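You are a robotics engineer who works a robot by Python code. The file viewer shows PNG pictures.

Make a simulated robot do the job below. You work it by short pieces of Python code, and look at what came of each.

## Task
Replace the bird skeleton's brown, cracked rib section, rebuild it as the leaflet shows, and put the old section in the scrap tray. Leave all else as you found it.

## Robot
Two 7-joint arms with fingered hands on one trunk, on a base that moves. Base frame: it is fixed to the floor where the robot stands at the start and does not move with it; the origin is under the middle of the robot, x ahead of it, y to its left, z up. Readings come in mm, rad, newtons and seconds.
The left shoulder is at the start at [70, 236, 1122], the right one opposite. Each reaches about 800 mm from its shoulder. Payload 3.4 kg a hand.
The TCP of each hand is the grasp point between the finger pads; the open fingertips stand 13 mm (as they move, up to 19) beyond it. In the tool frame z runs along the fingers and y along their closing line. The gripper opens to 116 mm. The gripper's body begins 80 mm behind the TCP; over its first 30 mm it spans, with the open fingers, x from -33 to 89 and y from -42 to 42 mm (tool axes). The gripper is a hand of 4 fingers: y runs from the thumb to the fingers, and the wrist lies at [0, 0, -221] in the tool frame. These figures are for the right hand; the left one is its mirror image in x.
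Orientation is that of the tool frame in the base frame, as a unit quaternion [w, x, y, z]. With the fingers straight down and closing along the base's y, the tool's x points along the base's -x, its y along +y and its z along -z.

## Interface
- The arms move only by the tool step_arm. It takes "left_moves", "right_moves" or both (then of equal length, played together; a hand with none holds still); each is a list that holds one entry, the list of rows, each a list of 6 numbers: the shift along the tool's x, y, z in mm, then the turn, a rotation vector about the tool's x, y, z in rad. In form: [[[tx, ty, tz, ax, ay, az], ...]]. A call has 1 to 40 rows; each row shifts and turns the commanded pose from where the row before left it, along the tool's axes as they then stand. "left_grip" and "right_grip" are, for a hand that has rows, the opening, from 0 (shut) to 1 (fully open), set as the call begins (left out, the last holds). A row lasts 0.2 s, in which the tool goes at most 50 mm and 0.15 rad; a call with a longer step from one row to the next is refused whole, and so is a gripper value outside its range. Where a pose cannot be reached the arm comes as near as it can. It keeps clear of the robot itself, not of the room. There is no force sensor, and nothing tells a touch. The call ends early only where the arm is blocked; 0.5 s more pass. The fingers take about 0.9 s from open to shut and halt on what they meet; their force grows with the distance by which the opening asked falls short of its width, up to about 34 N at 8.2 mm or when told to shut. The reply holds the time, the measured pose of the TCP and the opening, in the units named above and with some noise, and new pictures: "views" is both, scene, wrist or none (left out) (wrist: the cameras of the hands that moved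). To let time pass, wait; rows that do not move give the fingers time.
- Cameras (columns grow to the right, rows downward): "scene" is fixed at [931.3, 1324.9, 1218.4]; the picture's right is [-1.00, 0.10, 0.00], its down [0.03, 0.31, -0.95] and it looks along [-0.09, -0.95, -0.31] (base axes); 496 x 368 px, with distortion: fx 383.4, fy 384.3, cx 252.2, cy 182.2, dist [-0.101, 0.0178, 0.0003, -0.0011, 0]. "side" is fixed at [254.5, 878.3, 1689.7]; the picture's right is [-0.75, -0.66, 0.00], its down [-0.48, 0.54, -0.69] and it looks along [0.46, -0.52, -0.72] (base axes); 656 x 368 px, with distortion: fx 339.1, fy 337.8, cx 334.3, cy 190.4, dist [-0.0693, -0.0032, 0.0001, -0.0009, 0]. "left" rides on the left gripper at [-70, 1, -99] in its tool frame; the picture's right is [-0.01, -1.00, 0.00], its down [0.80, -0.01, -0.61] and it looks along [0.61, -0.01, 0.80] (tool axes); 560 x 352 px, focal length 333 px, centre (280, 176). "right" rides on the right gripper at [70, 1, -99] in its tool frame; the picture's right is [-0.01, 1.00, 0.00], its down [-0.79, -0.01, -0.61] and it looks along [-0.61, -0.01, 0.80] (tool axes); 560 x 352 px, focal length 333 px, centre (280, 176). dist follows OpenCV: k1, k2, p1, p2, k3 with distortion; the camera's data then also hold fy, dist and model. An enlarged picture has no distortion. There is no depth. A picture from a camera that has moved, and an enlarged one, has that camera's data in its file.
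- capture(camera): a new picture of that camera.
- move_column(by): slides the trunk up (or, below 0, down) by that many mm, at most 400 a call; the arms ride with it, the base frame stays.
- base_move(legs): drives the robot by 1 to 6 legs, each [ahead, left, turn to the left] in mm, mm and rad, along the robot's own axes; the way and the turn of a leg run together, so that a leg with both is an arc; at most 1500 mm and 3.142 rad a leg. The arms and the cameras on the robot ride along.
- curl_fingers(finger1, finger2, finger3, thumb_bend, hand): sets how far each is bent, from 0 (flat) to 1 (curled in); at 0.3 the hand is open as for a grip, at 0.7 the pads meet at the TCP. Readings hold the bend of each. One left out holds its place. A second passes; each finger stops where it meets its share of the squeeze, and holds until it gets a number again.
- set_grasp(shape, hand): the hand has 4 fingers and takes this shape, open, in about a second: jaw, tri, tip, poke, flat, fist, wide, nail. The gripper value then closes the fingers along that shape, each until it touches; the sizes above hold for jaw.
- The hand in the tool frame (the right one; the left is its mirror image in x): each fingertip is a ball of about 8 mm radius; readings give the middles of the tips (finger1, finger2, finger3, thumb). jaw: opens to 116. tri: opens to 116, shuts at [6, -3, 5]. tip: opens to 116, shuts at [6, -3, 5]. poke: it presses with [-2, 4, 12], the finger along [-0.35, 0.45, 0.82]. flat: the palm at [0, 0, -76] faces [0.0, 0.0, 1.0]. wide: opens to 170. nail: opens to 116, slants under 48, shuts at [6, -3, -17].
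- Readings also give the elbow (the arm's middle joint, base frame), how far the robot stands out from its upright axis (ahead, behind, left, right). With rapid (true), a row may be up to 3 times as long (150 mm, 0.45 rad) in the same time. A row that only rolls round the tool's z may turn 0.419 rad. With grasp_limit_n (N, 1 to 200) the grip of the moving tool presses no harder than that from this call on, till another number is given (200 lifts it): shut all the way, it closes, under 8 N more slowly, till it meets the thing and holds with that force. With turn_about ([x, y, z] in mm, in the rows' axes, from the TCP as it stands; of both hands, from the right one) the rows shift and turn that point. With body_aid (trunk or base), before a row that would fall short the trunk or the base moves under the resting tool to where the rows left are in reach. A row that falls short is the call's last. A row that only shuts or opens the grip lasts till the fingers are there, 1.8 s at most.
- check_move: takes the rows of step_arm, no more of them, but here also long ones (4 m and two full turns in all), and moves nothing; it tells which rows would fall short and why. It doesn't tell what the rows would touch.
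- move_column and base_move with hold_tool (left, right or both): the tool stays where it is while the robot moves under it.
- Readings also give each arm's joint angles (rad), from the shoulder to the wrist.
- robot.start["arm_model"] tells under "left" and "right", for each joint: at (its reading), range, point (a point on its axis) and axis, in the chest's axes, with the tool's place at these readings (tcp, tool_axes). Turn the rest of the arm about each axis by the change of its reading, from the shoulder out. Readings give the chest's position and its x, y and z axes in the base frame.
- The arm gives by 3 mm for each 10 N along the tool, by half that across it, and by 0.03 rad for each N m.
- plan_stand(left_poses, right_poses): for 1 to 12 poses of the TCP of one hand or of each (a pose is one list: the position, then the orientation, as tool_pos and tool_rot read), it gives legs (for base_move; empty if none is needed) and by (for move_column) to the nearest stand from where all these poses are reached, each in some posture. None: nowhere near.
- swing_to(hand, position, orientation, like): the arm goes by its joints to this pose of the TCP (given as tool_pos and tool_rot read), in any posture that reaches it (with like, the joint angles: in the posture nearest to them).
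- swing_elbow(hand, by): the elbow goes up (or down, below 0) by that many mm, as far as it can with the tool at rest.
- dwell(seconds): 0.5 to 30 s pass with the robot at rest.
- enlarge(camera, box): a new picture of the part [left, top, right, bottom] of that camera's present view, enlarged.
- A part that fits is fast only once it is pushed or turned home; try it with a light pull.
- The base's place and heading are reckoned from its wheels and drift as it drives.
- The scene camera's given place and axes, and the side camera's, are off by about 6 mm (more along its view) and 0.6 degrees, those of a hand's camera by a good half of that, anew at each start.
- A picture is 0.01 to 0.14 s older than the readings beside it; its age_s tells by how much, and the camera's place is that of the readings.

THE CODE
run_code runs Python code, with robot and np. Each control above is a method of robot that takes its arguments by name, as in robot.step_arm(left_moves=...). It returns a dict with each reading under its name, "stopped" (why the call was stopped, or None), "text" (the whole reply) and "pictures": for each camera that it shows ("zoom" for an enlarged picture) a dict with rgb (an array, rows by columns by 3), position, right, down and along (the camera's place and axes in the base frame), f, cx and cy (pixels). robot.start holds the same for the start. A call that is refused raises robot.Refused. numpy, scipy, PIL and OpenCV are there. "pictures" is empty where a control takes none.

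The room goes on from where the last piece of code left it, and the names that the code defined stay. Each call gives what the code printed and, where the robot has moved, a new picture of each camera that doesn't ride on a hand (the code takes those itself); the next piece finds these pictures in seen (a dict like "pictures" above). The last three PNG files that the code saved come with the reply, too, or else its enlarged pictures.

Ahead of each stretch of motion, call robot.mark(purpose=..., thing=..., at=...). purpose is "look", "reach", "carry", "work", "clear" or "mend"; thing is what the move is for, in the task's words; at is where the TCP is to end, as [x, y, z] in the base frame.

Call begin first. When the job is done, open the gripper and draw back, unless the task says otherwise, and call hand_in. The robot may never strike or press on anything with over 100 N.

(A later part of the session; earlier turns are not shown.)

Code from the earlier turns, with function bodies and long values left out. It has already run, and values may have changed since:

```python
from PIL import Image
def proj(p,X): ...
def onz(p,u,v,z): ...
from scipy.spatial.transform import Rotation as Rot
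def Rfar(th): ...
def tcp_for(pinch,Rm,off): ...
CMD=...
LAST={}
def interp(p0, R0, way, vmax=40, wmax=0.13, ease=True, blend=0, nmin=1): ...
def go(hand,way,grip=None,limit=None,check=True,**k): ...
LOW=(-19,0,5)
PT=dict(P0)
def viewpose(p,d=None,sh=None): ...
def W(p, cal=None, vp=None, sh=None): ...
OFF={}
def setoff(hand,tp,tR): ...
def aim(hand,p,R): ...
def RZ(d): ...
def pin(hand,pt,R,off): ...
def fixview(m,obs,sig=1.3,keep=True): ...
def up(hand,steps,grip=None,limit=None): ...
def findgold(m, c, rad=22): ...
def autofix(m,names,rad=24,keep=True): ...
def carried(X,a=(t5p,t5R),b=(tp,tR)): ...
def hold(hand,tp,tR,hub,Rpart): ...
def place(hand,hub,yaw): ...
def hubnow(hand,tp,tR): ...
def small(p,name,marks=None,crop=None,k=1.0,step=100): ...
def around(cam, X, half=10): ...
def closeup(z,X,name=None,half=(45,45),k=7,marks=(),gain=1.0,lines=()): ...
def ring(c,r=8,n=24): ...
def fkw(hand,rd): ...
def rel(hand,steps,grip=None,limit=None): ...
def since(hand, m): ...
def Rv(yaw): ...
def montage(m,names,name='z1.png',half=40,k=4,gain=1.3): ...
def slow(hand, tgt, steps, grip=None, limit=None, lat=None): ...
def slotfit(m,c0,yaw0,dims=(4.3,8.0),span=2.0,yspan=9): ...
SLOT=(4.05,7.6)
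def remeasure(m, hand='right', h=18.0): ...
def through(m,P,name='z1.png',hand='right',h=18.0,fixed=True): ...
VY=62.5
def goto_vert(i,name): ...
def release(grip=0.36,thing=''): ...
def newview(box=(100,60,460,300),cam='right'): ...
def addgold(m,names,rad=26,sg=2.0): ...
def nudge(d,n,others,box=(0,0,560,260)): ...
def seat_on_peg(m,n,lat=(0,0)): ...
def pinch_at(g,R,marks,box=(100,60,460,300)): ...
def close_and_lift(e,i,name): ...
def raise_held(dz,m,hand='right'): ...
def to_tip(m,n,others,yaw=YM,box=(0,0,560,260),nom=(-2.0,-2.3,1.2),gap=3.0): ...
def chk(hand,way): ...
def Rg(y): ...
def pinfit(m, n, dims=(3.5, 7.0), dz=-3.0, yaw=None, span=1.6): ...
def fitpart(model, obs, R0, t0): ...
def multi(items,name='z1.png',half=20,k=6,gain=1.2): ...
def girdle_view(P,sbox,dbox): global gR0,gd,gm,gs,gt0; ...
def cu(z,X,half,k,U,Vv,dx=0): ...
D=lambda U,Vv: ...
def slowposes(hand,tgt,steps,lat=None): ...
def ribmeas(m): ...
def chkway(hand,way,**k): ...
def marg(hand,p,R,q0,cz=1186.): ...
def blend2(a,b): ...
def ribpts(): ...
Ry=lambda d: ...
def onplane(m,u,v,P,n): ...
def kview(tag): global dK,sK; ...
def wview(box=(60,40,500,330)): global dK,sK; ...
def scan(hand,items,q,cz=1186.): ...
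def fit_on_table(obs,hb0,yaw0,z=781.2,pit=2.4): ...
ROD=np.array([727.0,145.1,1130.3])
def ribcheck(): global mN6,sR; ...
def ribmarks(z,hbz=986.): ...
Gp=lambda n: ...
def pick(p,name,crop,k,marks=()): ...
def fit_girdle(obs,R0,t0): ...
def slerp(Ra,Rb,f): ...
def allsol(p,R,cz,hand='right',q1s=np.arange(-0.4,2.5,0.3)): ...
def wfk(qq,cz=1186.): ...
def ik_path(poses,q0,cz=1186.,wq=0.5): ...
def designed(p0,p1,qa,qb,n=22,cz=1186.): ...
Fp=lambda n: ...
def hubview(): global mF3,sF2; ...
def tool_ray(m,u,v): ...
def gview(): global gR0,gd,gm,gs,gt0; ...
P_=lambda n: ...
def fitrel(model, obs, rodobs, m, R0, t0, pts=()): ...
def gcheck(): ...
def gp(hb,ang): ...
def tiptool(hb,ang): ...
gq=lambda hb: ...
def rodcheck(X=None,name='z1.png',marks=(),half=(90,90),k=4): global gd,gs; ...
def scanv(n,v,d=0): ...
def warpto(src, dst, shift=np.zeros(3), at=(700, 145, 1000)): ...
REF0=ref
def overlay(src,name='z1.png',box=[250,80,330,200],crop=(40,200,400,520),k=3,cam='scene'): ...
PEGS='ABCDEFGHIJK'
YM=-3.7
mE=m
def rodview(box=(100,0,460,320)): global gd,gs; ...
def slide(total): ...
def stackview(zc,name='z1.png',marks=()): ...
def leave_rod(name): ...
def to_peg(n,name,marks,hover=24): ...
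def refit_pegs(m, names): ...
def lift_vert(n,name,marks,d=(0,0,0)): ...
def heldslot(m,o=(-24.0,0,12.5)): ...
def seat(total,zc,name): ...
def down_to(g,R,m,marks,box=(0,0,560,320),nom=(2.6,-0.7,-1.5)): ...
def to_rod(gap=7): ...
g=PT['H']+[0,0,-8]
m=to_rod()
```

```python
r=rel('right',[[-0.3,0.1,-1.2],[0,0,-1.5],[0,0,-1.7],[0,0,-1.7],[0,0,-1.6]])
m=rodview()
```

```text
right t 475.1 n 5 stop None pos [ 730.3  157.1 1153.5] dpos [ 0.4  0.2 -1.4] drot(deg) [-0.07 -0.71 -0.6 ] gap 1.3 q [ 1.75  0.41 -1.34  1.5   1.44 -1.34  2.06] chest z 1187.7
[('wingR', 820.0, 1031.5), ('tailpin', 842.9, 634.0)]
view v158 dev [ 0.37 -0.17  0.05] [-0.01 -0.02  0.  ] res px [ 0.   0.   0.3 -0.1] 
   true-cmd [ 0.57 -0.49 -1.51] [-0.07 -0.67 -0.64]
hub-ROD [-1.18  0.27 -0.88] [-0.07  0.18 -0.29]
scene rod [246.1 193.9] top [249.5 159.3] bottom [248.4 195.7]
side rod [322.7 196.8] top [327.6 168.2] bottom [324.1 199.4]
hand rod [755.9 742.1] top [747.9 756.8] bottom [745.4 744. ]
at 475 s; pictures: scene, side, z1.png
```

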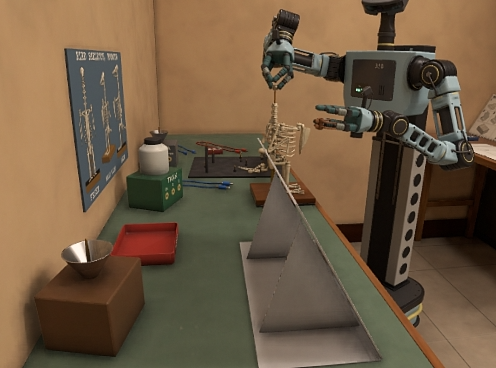

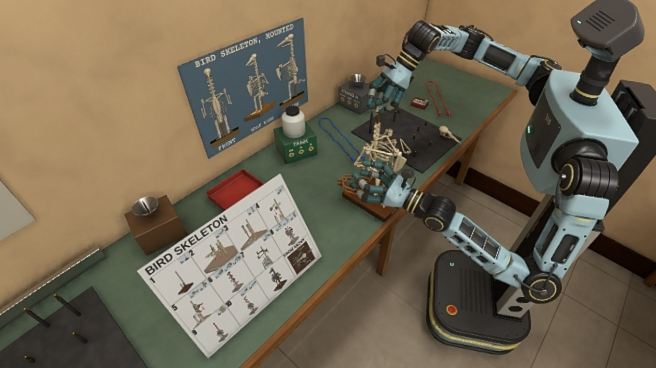

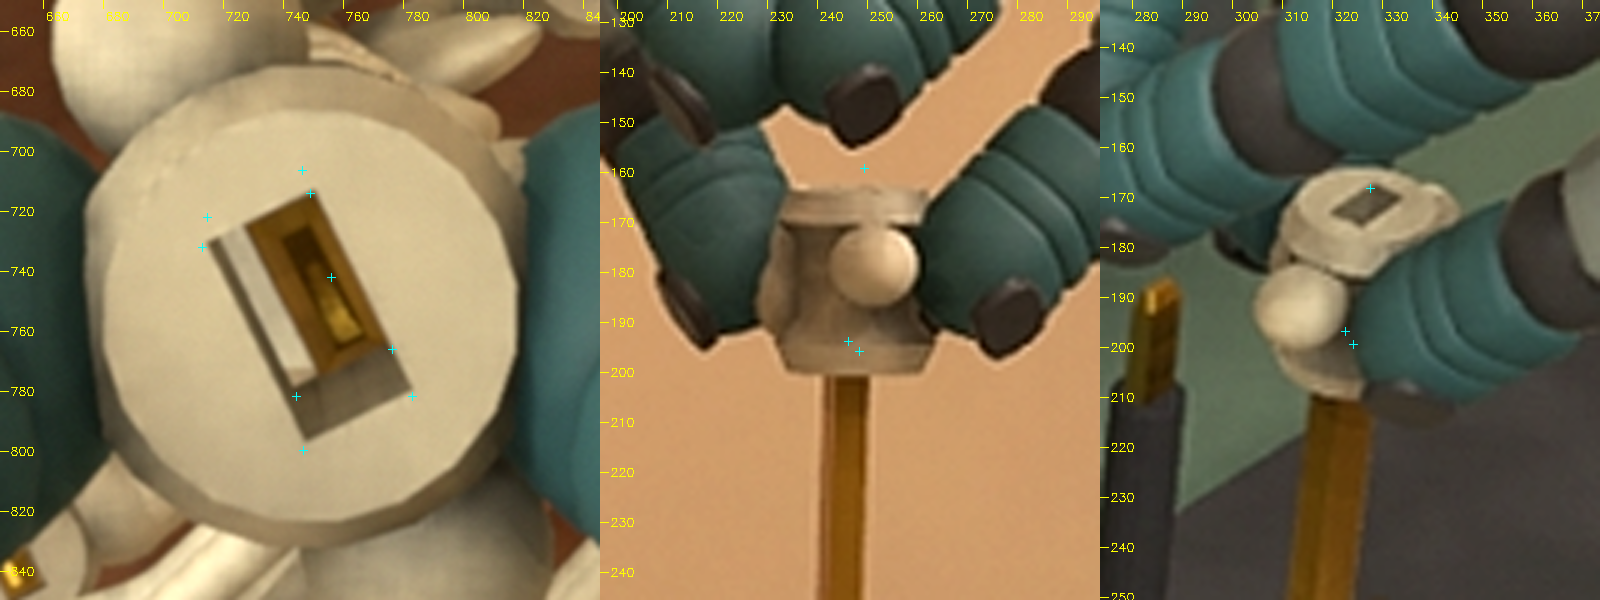

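```python
r=rel('right',[[0.4,0,-1.5],[0.2,0,-2],[0,0,-3],[0,0,-5],[0,0,-9],[0,0,-9],[0,0,-5],[0,0,-2]])
robot.mark(purpose='work',thing='fourth neck bone: press home',at=(CMD['right'][0]+[0,0,-6]).round().tolist())
r=rel('right',[[0,0,-2],[0,0,-2],[0,0,-1.2],[0,0,-0.9]],grip=0.0,limit=12)
stackview(1096.8,'z3.png',marks=[1087.8,1105.8]);
small(mE,'z2.png',crop=(150,20,1300,450),k=1.4,step=50)
```

```text
right t 477.0 n 8 stop None pos [ 730.8  155.3 1117.2] dpos [ 0.3 -1.6 -1.2] drot(deg) [-0.15 -0.72 -0.78] gap 1.3 q [ 1.71  0.44 -1.4   1.55  1.4  -1.27  2.09] chest z 1186.7
right t 478.1 n 4 stop None pos [ 731.5  156.5 1113. ] dpos [ 1.  -0.4  0.7] drot(deg) [-0.09 -0.81 -0.8 ] gap 1.1 q [ 1.7   0.44 -1.4   1.56  1.39 -1.26  2.09] chest z 1186.8
at 478 s; pictures: scene, side, z3.png, z2.png
```

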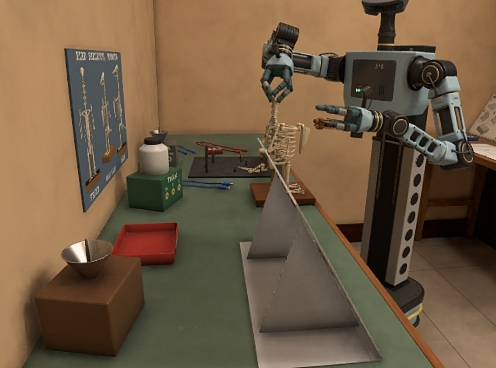

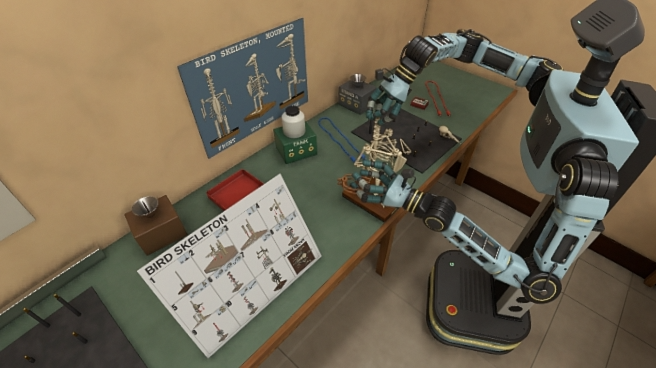

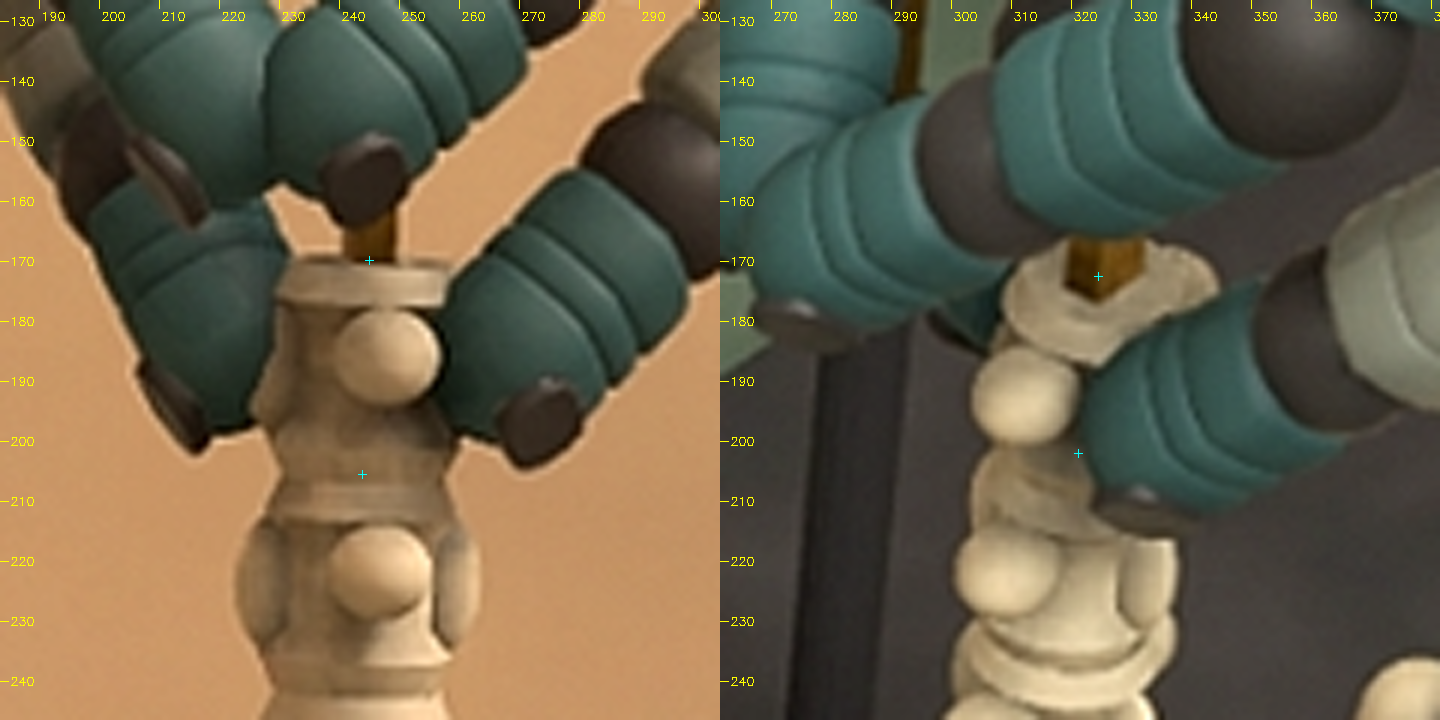

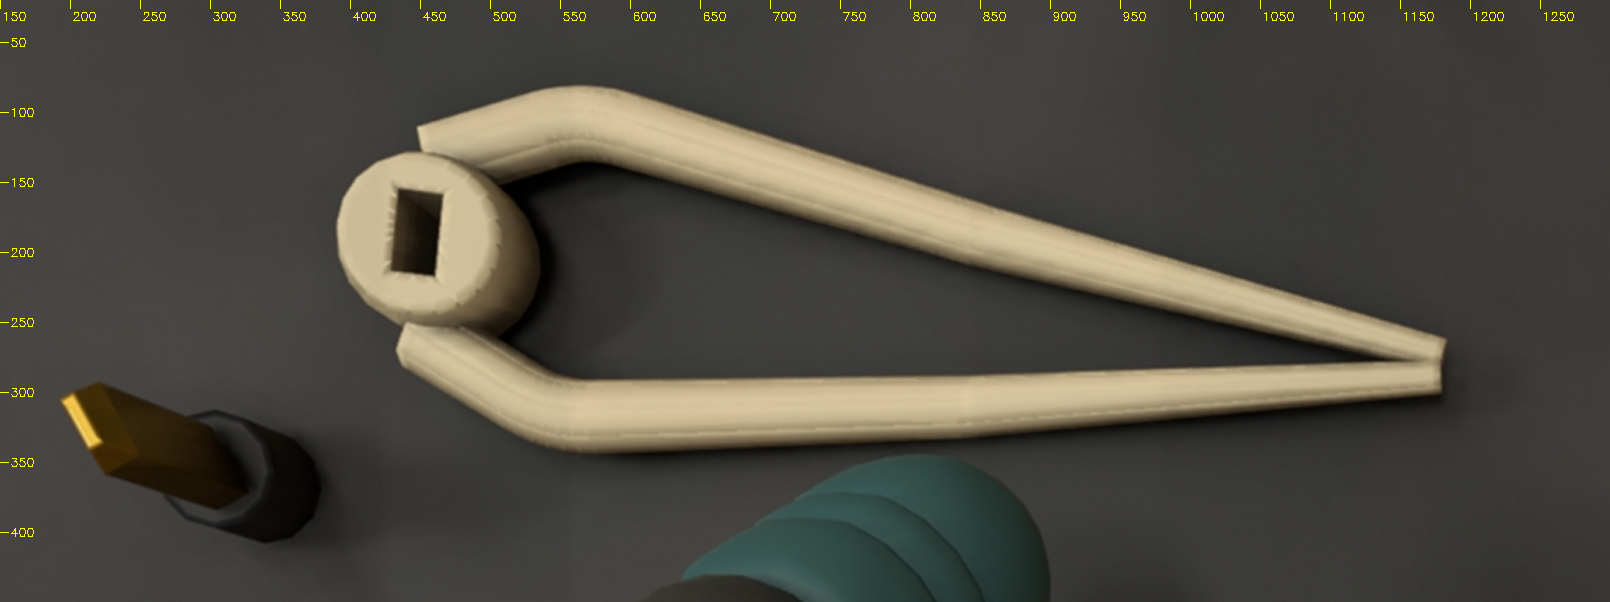

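```python
wE=W(mE)
c0=onz(wE,447,186,798.5);c,yw,sc,cn=slotfit(mE,c0,-39.5,SLOT,span=1.0,yspan=6);print(c,yw,sc)
JT=onz(wE,1180,281,794.5);print(JT,np.degrees(np.arctan2(*(JT-c)[1::-1])),np.linalg.norm((JT-c)[:2]))
for uv in[(565,108),(560,316),(835,187),(835,311),(455,125),(440,265)]:
    P=onz(wE,*uv,793)-c;a=np.arctan2(*(JT-c)[1::-1]);print(uv,(RZ(-np.degrees(a))@P).round(1))
JH=c.copy();JY=np.degrees(np.arctan2(*(JT-c)[1::-1]))
q=np.array(LAST['right']['right_joint angles']);p,R=CMD['right']
def Rj(jy,th): return RZ(jy-90)@Rfar(th)      # jaw pointing along jy
for th in(12,22,35):
    Ra=Rj(JY,th);Rb=Rj(179.6,th)
    g=np.r_[JH[:2],797]
    Rm=Rj(179.6+70,th)
    way=[(p+[-25,-60,25],R),(np.array([745,-60,1040.]),Rj(179.6+30,th)),(tcp_for(g+[0,0,110],Rj(179.6+115,th),LOW),Rj(179.6+115,th)),(tcp_for(g+[0,0,40],Ra,LOW),Ra),(tcp_for(g,Ra,LOW),Ra)]
    ps=interp(p,R,way,blend=20);print(th,len(ps),end=' ');chk('right',ps)
    qs=ik_path(ps,q);print(np.array([x[0] for x in qs[::4]]+[qs[-1][0]]).round(2),round(max(e for x,e in qs),1))
    way2=[(tcp_for(g+[0,0,110],Ra,LOW),Ra),(np.array([745,-60,1060.]),Rj(179.6+50,th)),(tcp_for(ROD+[0,-60,45],Rb,LOW),Rb),(tcp_for(ROD+[0,0,30],Rb,LOW),Rb),(tcp_for(ROD+[0,0,-18],Rb,LOW),Rb)]
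    ps2=interp(*ps[-1],way2,blend=20);qs2=ik_path(ps2,qs[-1][0]);print('  back',len(ps2),qs2[-1][0].round(2),round(max(e for x,e in qs2),1))
```

```text
[ 734.75 -126.58  798.5 ] -38.160627107983885 1.3198039531707764
[ 808.22 -185.04  794.5 ] -38.50833763405751 93.88847552137484
(565, 108) [11.4 13.3 -5.5]
(560, 316) [ 13.3 -13.6  -5.5]
(835, 187) [47.5  7.3 -5.5]
(835, 311) [49.3 -8.7 -5.5]
(455, 125) [-2.7  9.4 -5.5]
(440, 265) [-3.  -8.8 -5.5]
12 28 every row is in reach
[[ 1.7   0.49 -1.39  1.6   1.42 -1.28  2.09]
 [ 1.66  0.76 -1.33  1.79  1.62 -1.38  1.69]
 [ 1.6   0.86 -1.34  1.7   1.75 -1.55  1.03]
 [ 1.54  0.91 -1.4   1.68  1.76 -1.63  0.47]
 [ 1.48  0.94 -1.45  1.69  1.74 -1.65 -0.06]
 [ 1.43  0.95 -1.52  1.72  1.66 -1.64 -0.55]
 [ 1.36  0.92 -1.61  1.71  1.53 -1.57 -1.03]
 [ 1.27  0.86 -1.68  1.62  1.43 -1.44 -1.2 ]] 0.0
  back 26 [ 1.9   0.05 -1.63  0.82  1.9  -1.56  1.28] 0.0
22 27 every row is in reach
[[ 1.7   0.49 -1.38  1.61  1.42 -1.28  2.09]
 [ 1.63  0.81 -1.31  1.82  1.64 -1.33  1.64]
 [ 1.52  0.94 -1.29  1.7   1.83 -1.48  0.88]
 [ 1.45  0.94 -1.32  1.59  1.88 -1.63  0.28]
 [ 1.42  0.89 -1.4   1.52  1.84 -1.72 -0.26]
 [ 1.42  0.85 -1.54  1.53  1.76 -1.75 -0.74]
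 [ 1.37  0.76 -1.69  1.49  1.59 -1.67 -1.2 ]
 [ 1.31  0.71 -1.73  1.41  1.54 -1.58 -1.26]] 0.0
  back 26 [ 1.97  0.24 -1.76  1.1   2.05 -1.3   1.33] 0.0
35 27 every row is in reach
[[ 1.7   0.49 -1.39  1.61  1.42 -1.28  2.09]
 [ 1.59  0.86 -1.28  1.85  1.65 -1.25  1.62]
 [ 1.41  1.03 -1.22  1.7   1.96 -1.37  0.75]
 [ 1.35  0.94 -1.24  1.46  2.03 -1.64  0.14]
 [ 1.39  0.8  -1.41  1.27  2.   -1.83 -0.39]
 [ 1.52  0.69 -1.74  1.22  1.98 -1.85 -0.89]
 [ 1.5   0.52 -1.96  1.18  1.84 -1.75 -1.33]
 [ 1.42  0.46 -2.    1.07  1.81 -1.67 -1.4 ]] 0.0
  back 26 [ 2.2   0.36 -2.12  1.37  2.41 -0.86  1.21] 0.0
at 478 s; pictures: scene, side
```

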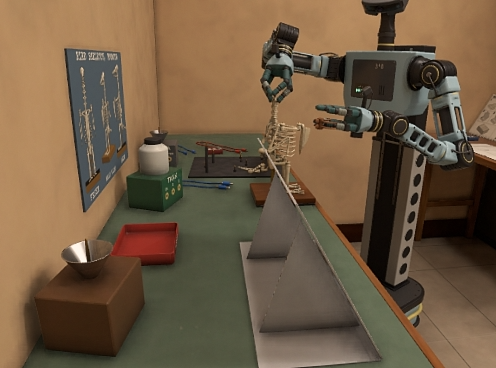

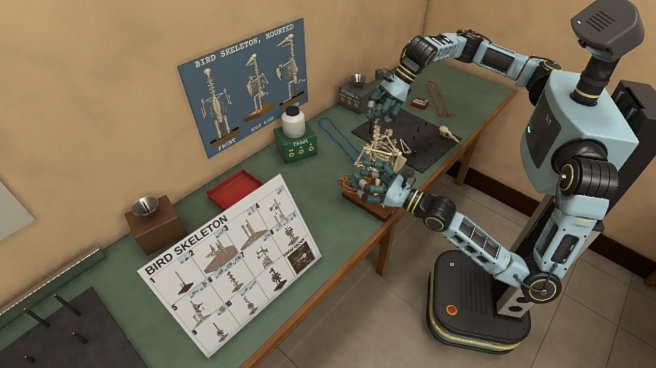

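```python
leave_rod('fourth neck bone')
TH=33;Ra=Rj(JY,TH);Rb=Rj(179.6,TH);gJ=np.r_[JH[:2],797]
OFF['right']=(np.array([1.5,0,-1.0]),Rot.from_rotvec(np.radians([0,-0.6,-0.5])).as_matrix())
robot.mark(purpose='reach',thing='jaw',at=tcp_for(gJ,Ra,LOW).round().tolist())
p,R=CMD['right'];d=np.array([np.cos(np.radians(VY)),np.sin(np.radians(VY)),0])
way=[(p+[0,0,16]-4*d,R),(p-50*d+[0,0,22],R),(np.array([715,10,1110.]),RZ(12)@R),(np.array([735,-80,1020.]),Rj(179.6+45,TH)),pin('right',gJ+[0,0,110],Rj(179.6+120,TH),LOW),pin('right',gJ+[0,0,55],Ra,LOW),pin('right',gJ+[0,0,26],Ra,LOW)]
r=go('right',way,blend=20,wmax=0.14)
m=newview((0,0,560,352));tp,tR=viewpose(m)
small(m,'z2.png',marks=[proj(W(m),P) for P in [PT[k] for k in PEGS]+[tp+tR@LOW,JH,JT]],k=0.6)
nowH=overlay(REF0,'z1.png',crop=(40,40,400,360))
```

```text
right t 479.0 n 1 stop None pos [ 730.9  156.9 1112.1] dpos [ 0.4 -0.  -0.2] drot(deg) [-0.24 -0.65 -0.67] gap 42.0 q [ 1.7   0.44 -1.4   1.56  1.39 -1.26  2.1 ] chest z 1186.7
right t 484.8 n 26 stop None pos [ 729.9 -137.2  837.7] dpos [ 4.9 -0.3 -0.8] drot(deg) [-0.11 -0.73 -0.36] gap 42.1 q [ 1.31  0.58 -1.7   1.21  1.59 -1.81 -1.33] chest z 1190.0
at 485 s; pictures: scene, side, z2.png, z1.png
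```

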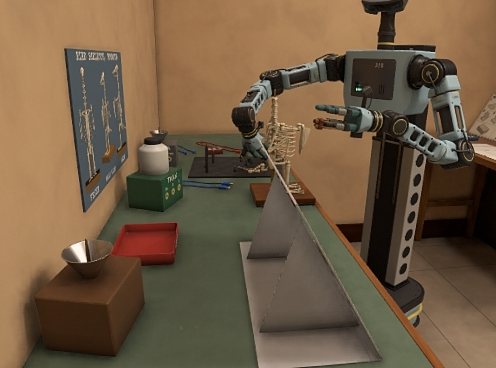

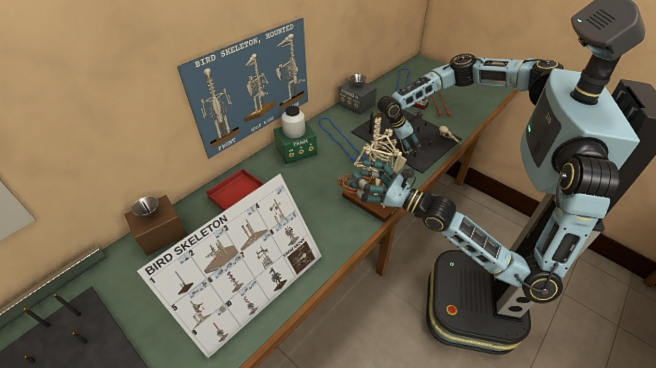

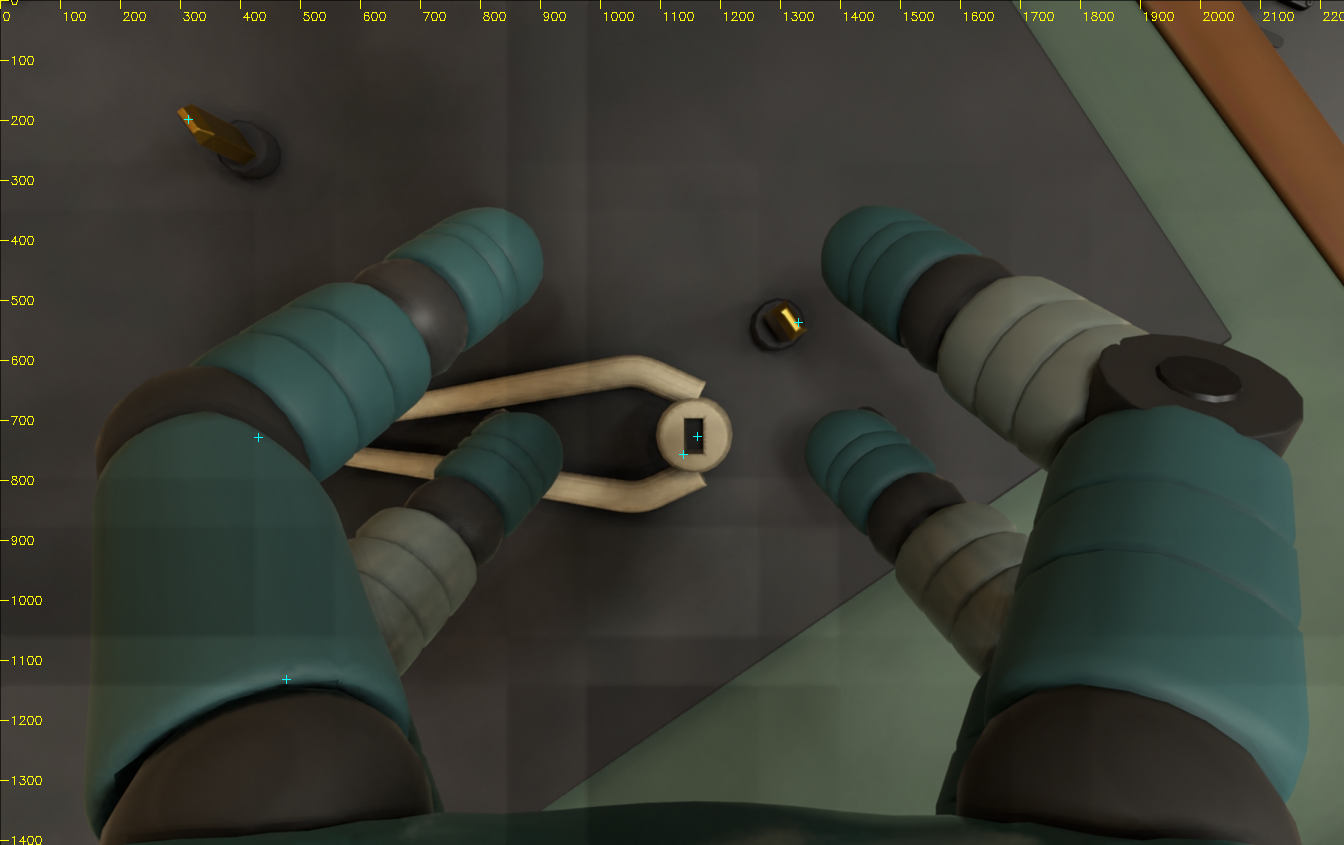

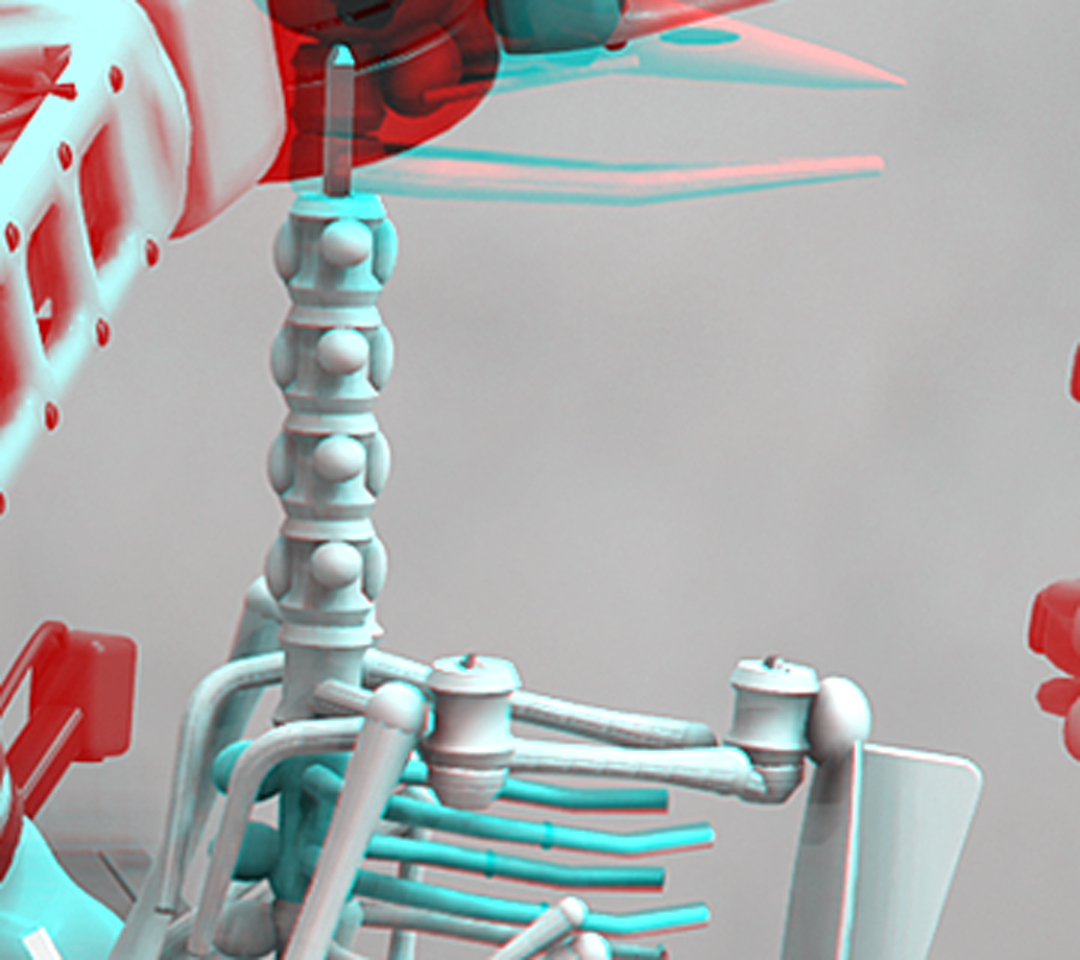

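```python
mJ0=m;w=W(m);tp,tR=viewpose(m)
JH=onz(w,1157,726,798.5);print('hub',JH,'LOW-hub',tp+tR@LOW-JH)
print('K',onz(w,1318,533,813)-PT['K'])
PT['K']=onz(w,1318,533,813);PT['B']=onz(w,306,190,812.9);PT['jhub']=JH.copy()
setoff('right',tp,tR);OFF['right']=(0.6*OFF['right'][0]+0.4*np.array([3.5,-0.3,-1.0]),OFF['right'][1])
r=robot.curl_fingers(finger1=0.3,finger2=0.615,finger3=0.615,thumb_bend=0.3,hand='right');print(r['right_fingertips']);LAST['right']=r
r=slow('right',pin('right',np.r_[JH[:2],803],Ra,LOW),[4,7,6,3],lat=[2,2,1,0],limit=5)
def jview(name='z2.png'):
    global gs,gd
    m=newview((140,60,420,280));tp,tR=autofix(m,['K'],rad=22,keep=False);L=tp+tR@LOW
    ft=np.array(LAST['right']['right_fingertips']);print('tips',[(tp+tR@f).round(1) for f in ft[1:3]],'LOW-hub',(L-JH).round(1))
    a=small(m,None,marks=[proj(W(m),P) for P in [L,JH,np.r_[L[:2],798.5]]],crop=(300,260,860,760),k=1.2)
    gs=around('scene',JH);gd=around('side',JH)
    Image.fromarray(np.hstack([a]+[closeup(z,JH,None,half=(50,50),k=6,gain=1.5,marks=[JH,JH-[0,0,10.4]]) for z in(gs,gd)])).save(name);return m
m=jview()
```

```text
hub [ 735.25 -127.09  798.5 ] LOW-hub [ 2.58 -0.59 24.04]
K [ 0.72 -1.22  0.  ]
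[[18.1, 47.0, 5.6], [-19.1, 20.9, 5.7], [-18.9, -21.0, 4.9], [18.8, -58.1, 6.7]]
right t 487.8 n 4 stop None pos [ 724.9 -137.8  818.1] dpos [ 2.  -1.1 -0.7] drot(deg) [-0.13 -0.98 -0.39] gap 104.8 q [ 1.28  0.56 -1.7   1.18  1.57 -1.77 -1.33] chest z 1190.0
[('K', 759.3, 309.0)]
view v160 dev [ 0.92 -0.03 -0.1 ] [-0. -0. -0.] res px [-0.2  0.2] 
   true-cmd [ 2.99 -1.71 -1.68] [-0.23 -1.   -0.3 ]
tips [array([ 717.6, -115.3,  801.9]), array([ 750.6, -141.1,  802.8])] LOW-hub [-1.1 -1.   4.1]
at 488 s; pictures: scene, side, z2.png
```

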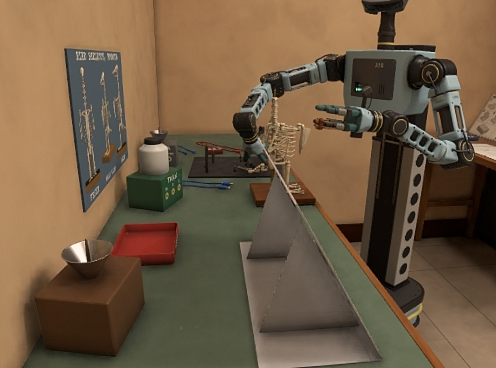

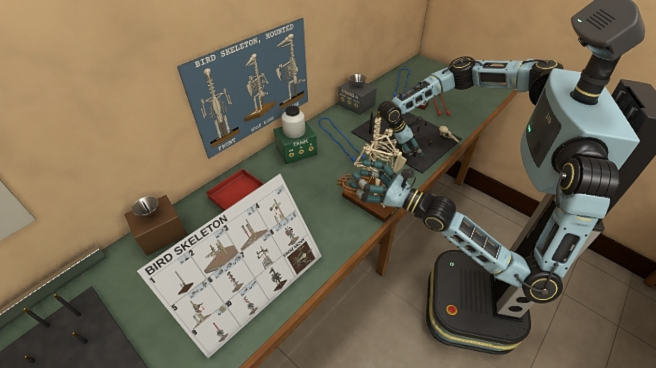

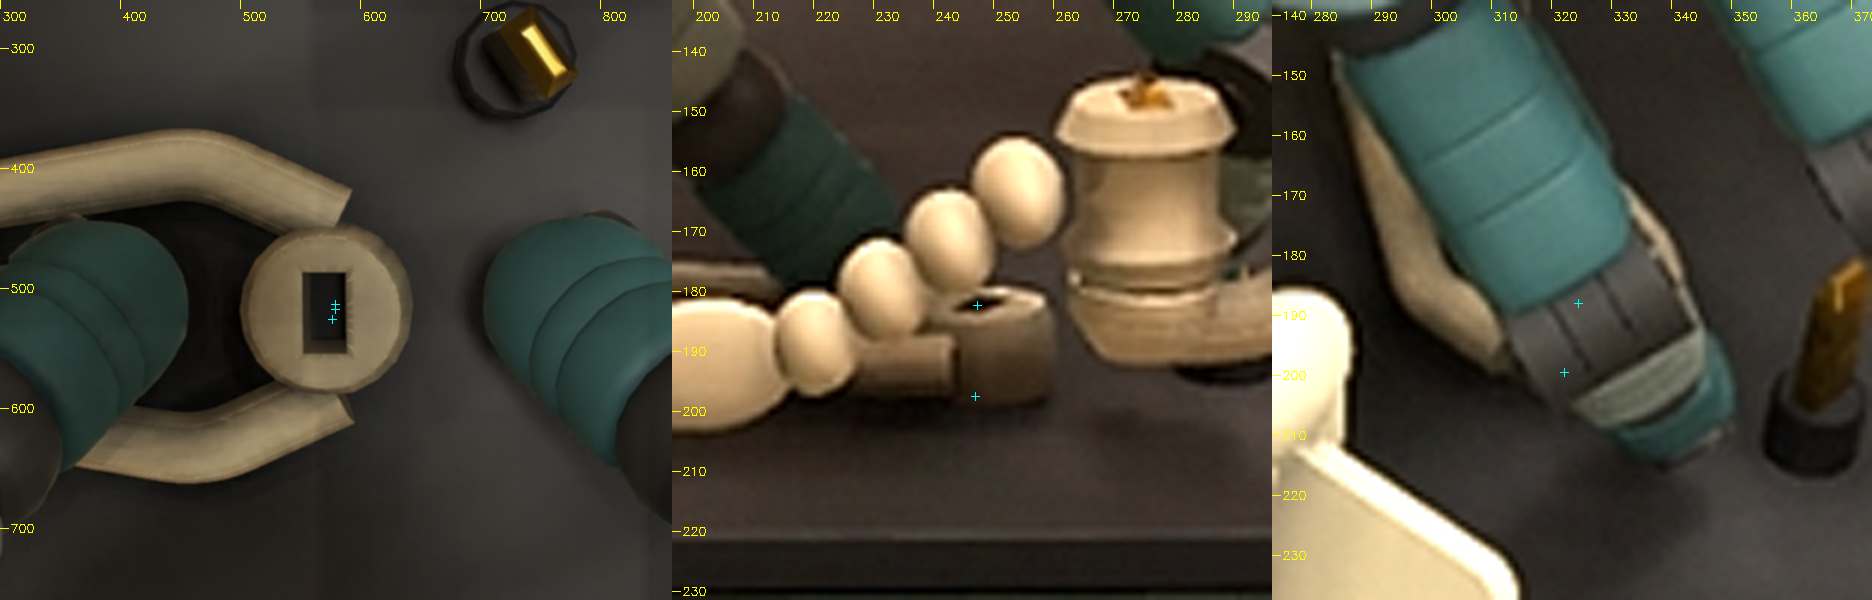

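```python
r=rel('right',[[0.5,0,-2],[0.3,0,-2.2],[0,0,-1.3],[0,0,-0.8]]);print(r['right_fingertips'])
m=jview()
```

```text
right t 489.4 n 4 stop None pos [ 727.1 -138.7  811.8] dpos [ 3.4 -2.  -0.7] drot(deg) [-0.03 -0.69 -0.48] gap 114.1 q [ 1.26  0.55 -1.7   1.15  1.57 -1.76 -1.35] chest z 1190.1
[[19.5, 62.5, 5.4], [-19.1, 20.9, 5.7], [-18.9, -21.0, 4.9], [17.9, -68.1, 4.7]]
[('K', 777.0, 293.9)]
view v161 dev [ 0.24  0.11 -0.03] [-0. -0. -0.] res px [-0.   0.1] 
   true-cmd [ 3.63 -1.38 -0.96] [-0.1  -0.71 -0.43]
tips [array([ 719. , -114.9,  796.4]), array([ 751.9, -140.8,  797.1])] LOW-hub [ 0.3 -0.6 -1.5]
at 489 s; pictures: scene, side, z2.png
```

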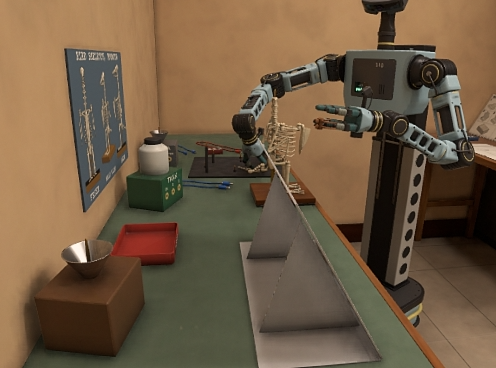

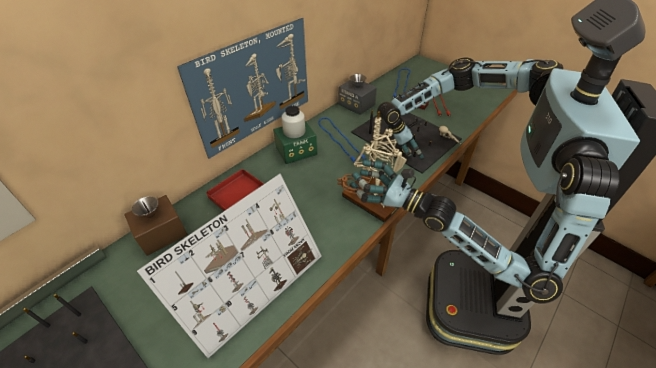

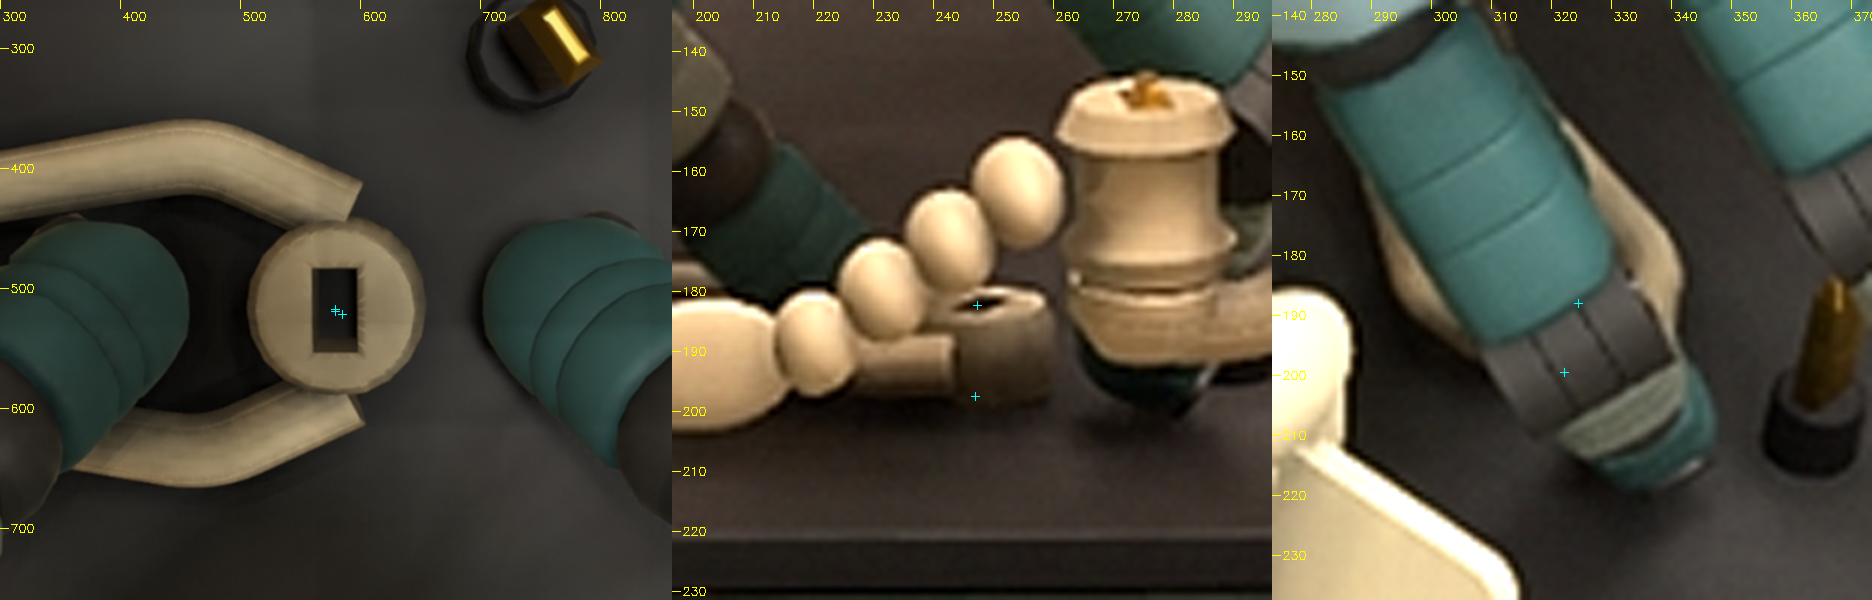

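```python
r=rel('right',[[0,0,-1.0]])
r=robot.curl_fingers(finger2=0.72,finger3=0.72,hand='right');print(r['right_fingertips'],r['right_tool_pos']);LAST['right']=r
mJ1=jview('z1.png')
```

```text
right t 490.2 n 1 stop None pos [ 726.8 -138.6  811.7] dpos [ 3.1 -1.9  0.2] drot(deg) [-0.16 -0.6  -0.31] gap 117.3 q [ 1.26  0.54 -1.7   1.15  1.57 -1.76 -1.35] chest z 1190.6
[[19.1, 66.5, 3.4], [-19.0, 18.7, 5.6], [-19.3, -19.4, 4.1], [17.9, -68.1, 4.7]] [725.7, -138.0, 811.5]
[('K', 773.0, 297.5)]
view v162 dev [ 1.36 -0.02 -0.15] [-0. -0. -0.] res px [-0.3  0.2] 
   true-cmd [ 3.14 -1.35  0.16] [ 0.07 -0.52 -0.27]
tips [array([ 720.1, -116.2,  796.7]), array([ 750.6, -139.1,  797.6])] LOW-hub [-0.3 -0.5 -1.4]
at 491 s; pictures: scene, side, z1.png
```

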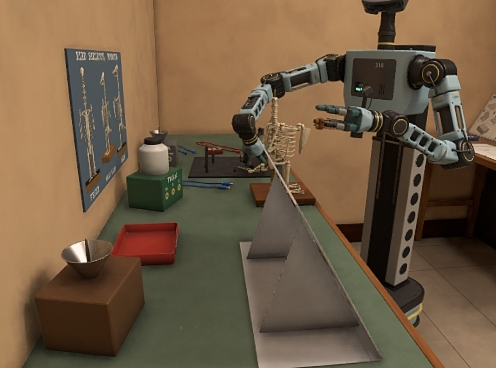

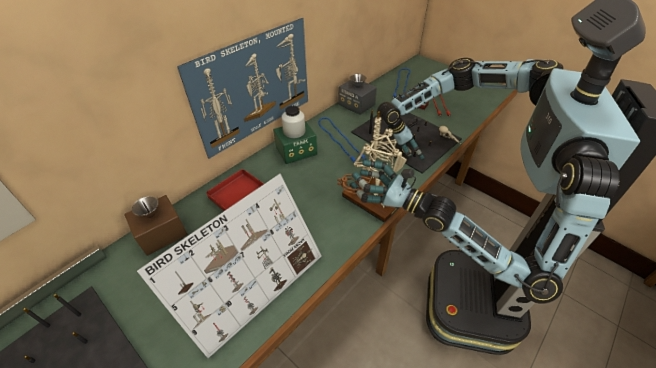

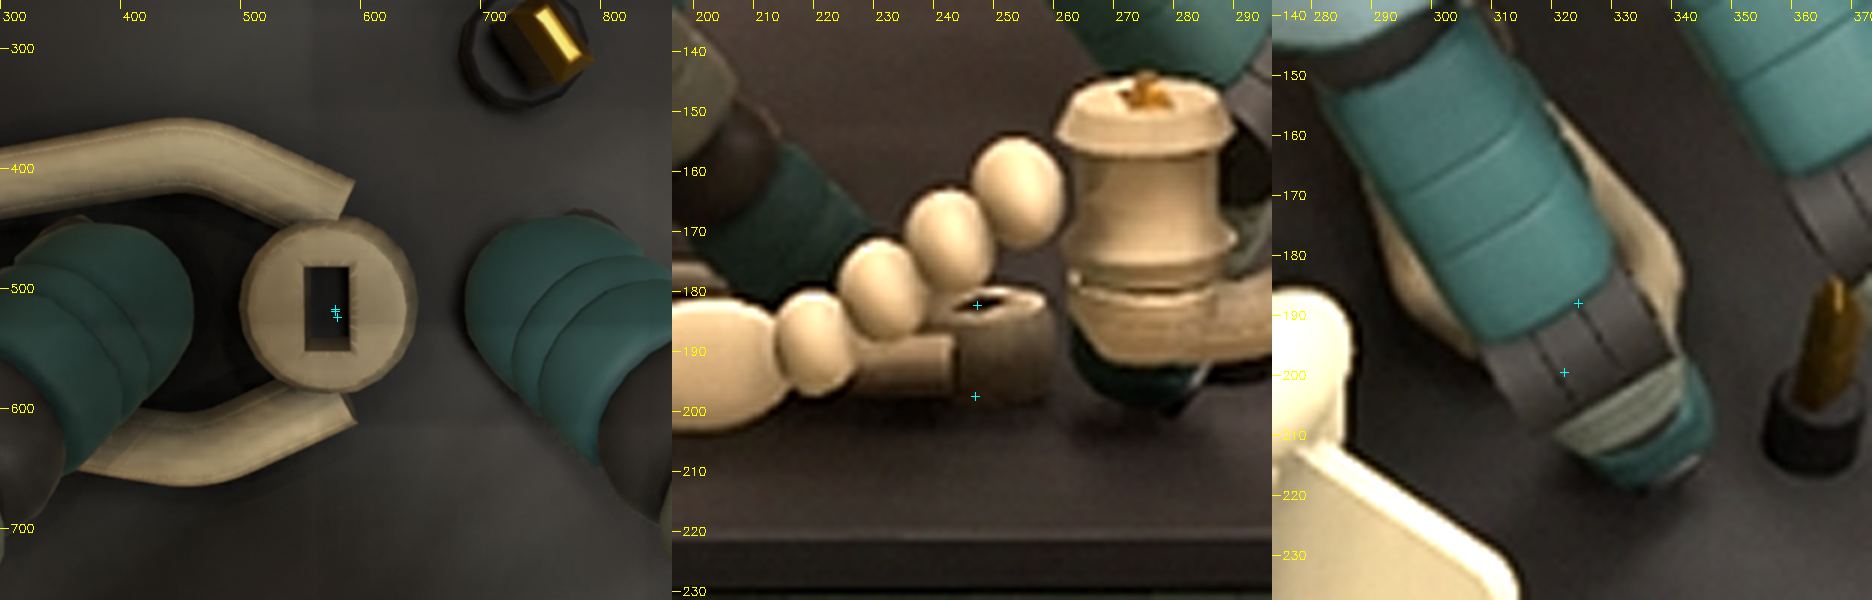

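```python
r=rel('right',[[0,0,0.8]],limit=8);print(r['right_fingertips'])
r=robot.curl_fingers(finger2=0.72,finger3=0.72,hand='right');print(r['right_fingertips'],r['right_tool_pos']);LAST['right']=r
mJ1=jview('z1.png')
```

```text
right t 491.8 n 1 stop None pos [ 725.7 -138.   811.6] dpos [ 2.  -1.3 -0.7] drot(deg) [ 0.21 -0.54 -0.29] gap 117.5 q [ 1.26  0.54 -1.7   1.14  1.57 -1.76 -1.36] chest z 1190.6
[[19.1, 66.5, 3.4], [-19.0, 18.7, 5.6], [-19.3, -19.4, 4.1], [17.9, -68.1, 4.7]]
[[19.1, 66.5, 3.4], [-19.0, 18.7, 5.6], [-19.1, -18.9, 4.5], [17.9, -68.1, 4.7]] [726.7, -137.7, 812.7]
[('K', 778.1, 292.4)]
view v163 dev [ 0.82  0.24 -0.1 ] [-0. -0. -0.] res px [-0.1  0.2] 
   true-cmd [ 3.87 -1.33 -0.18] [-0.26 -0.84 -0.29]
tips [array([ 720.9, -116.3,  797. ]), array([ 750.8, -139.1,  798. ])] LOW-hub [ 0.5 -0.6 -0.9]
at 493 s; pictures: scene, side, z1.png
```

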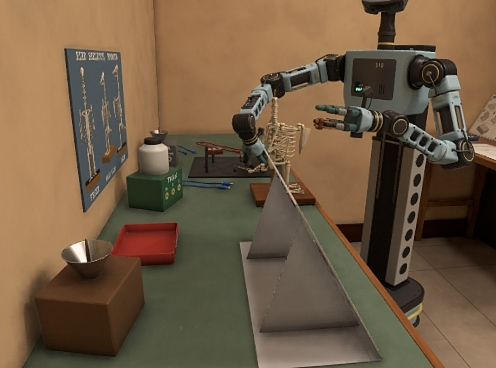

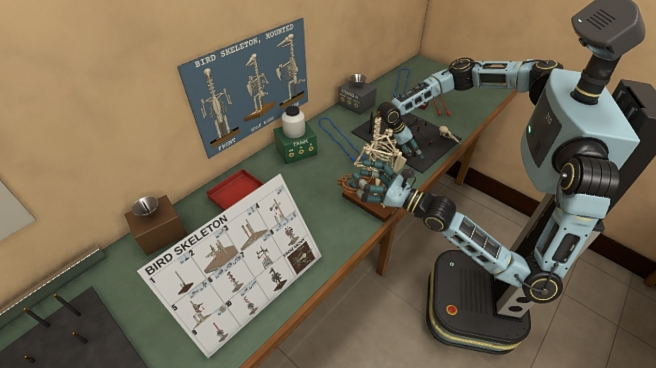

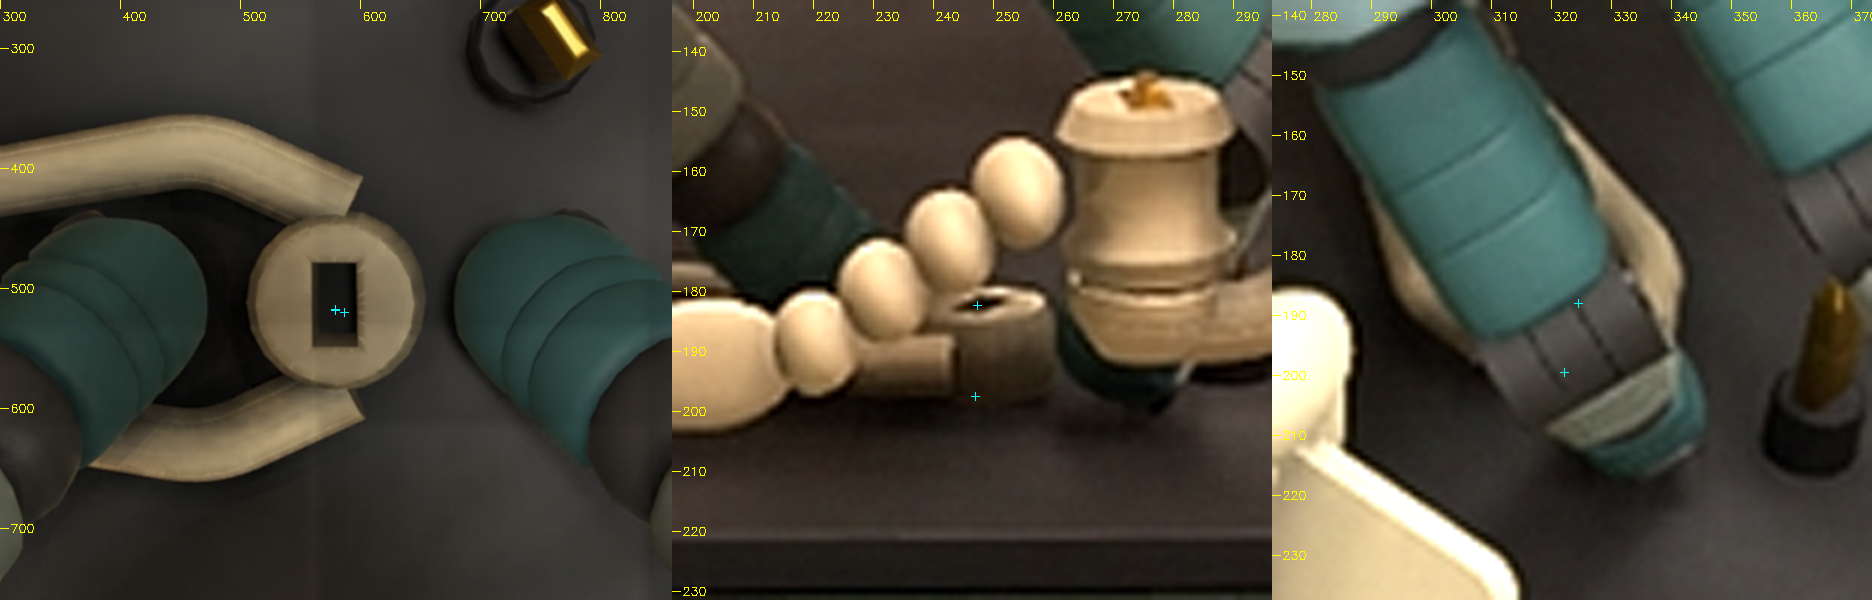

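```python
r=rel('right',[[0,0,0.5]],limit=18);print(r['right_fingertips'])
r=robot.curl_fingers(finger2=0.72,finger3=0.72,hand='right');print(r['right_fingertips'],r['right_tool_pos']);LAST['right']=r;print(r['text'][:400])
mJ1=jview('z1.png')
```

```text
right t 493.1 n 1 stop None pos [ 726.7 -137.7  812.7] dpos [ 3.  -1.  -0.1] drot(deg) [-0.16 -0.84 -0.26] gap 117.5 q [ 1.26  0.54 -1.7   1.15  1.57 -1.77 -1.35] chest z 1190.6
[[19.1, 66.5, 3.4], [-19.0, 18.7, 5.6], [-19.1, -18.9, 4.5], [17.9, -68.1, 4.7]]
[[19.1, 66.5, 3.4], [-18.9, 12.0, 4.7], [-19.4, -17.6, 5.0], [17.9, -68.1, 4.7]] [726.6, -137.5, 812.9]
t: 494.5
left_tool_pos: [631.7, 351.0, 1076.8]
left_tool_rot: [0.744, -0.059, 0.662, 0.066]
left_finger_gap: 37.8
left_shape: jaw
left_bend: [0.57, 0.57, 0.56, 0.57]
left_fingertips: [[-18.8, 26.9, 4.7], [18.7, 26.6, 4.6], [19.0, -28.1, 4.8], [-18.5, -26.6, 5.2]]
left_joint angles: [-0.016, 0.431, -0.03, 2.112, -2.545, 0.342, -1.674]
left_elbow: [136.5, 236.0, 937.7]
right_tool_pos: [726.6, -137.5
[('K', 775.4, 291.6)]
view v164 dev [ 0.79  0.25 -0.09] [-0. -0. -0.] res px [-0.1  0.2] 
   true-cmd [ 3.75 -1.11 -0.47] [-0.26 -0.85 -0.29]
tips [array([ 726.3, -119.9,  798.1]), array([ 749.7, -138.1,  797.6])] LOW-hub [ 0.4 -0.4 -0.7]
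at 495 s; pictures: scene, side, z1.png
```

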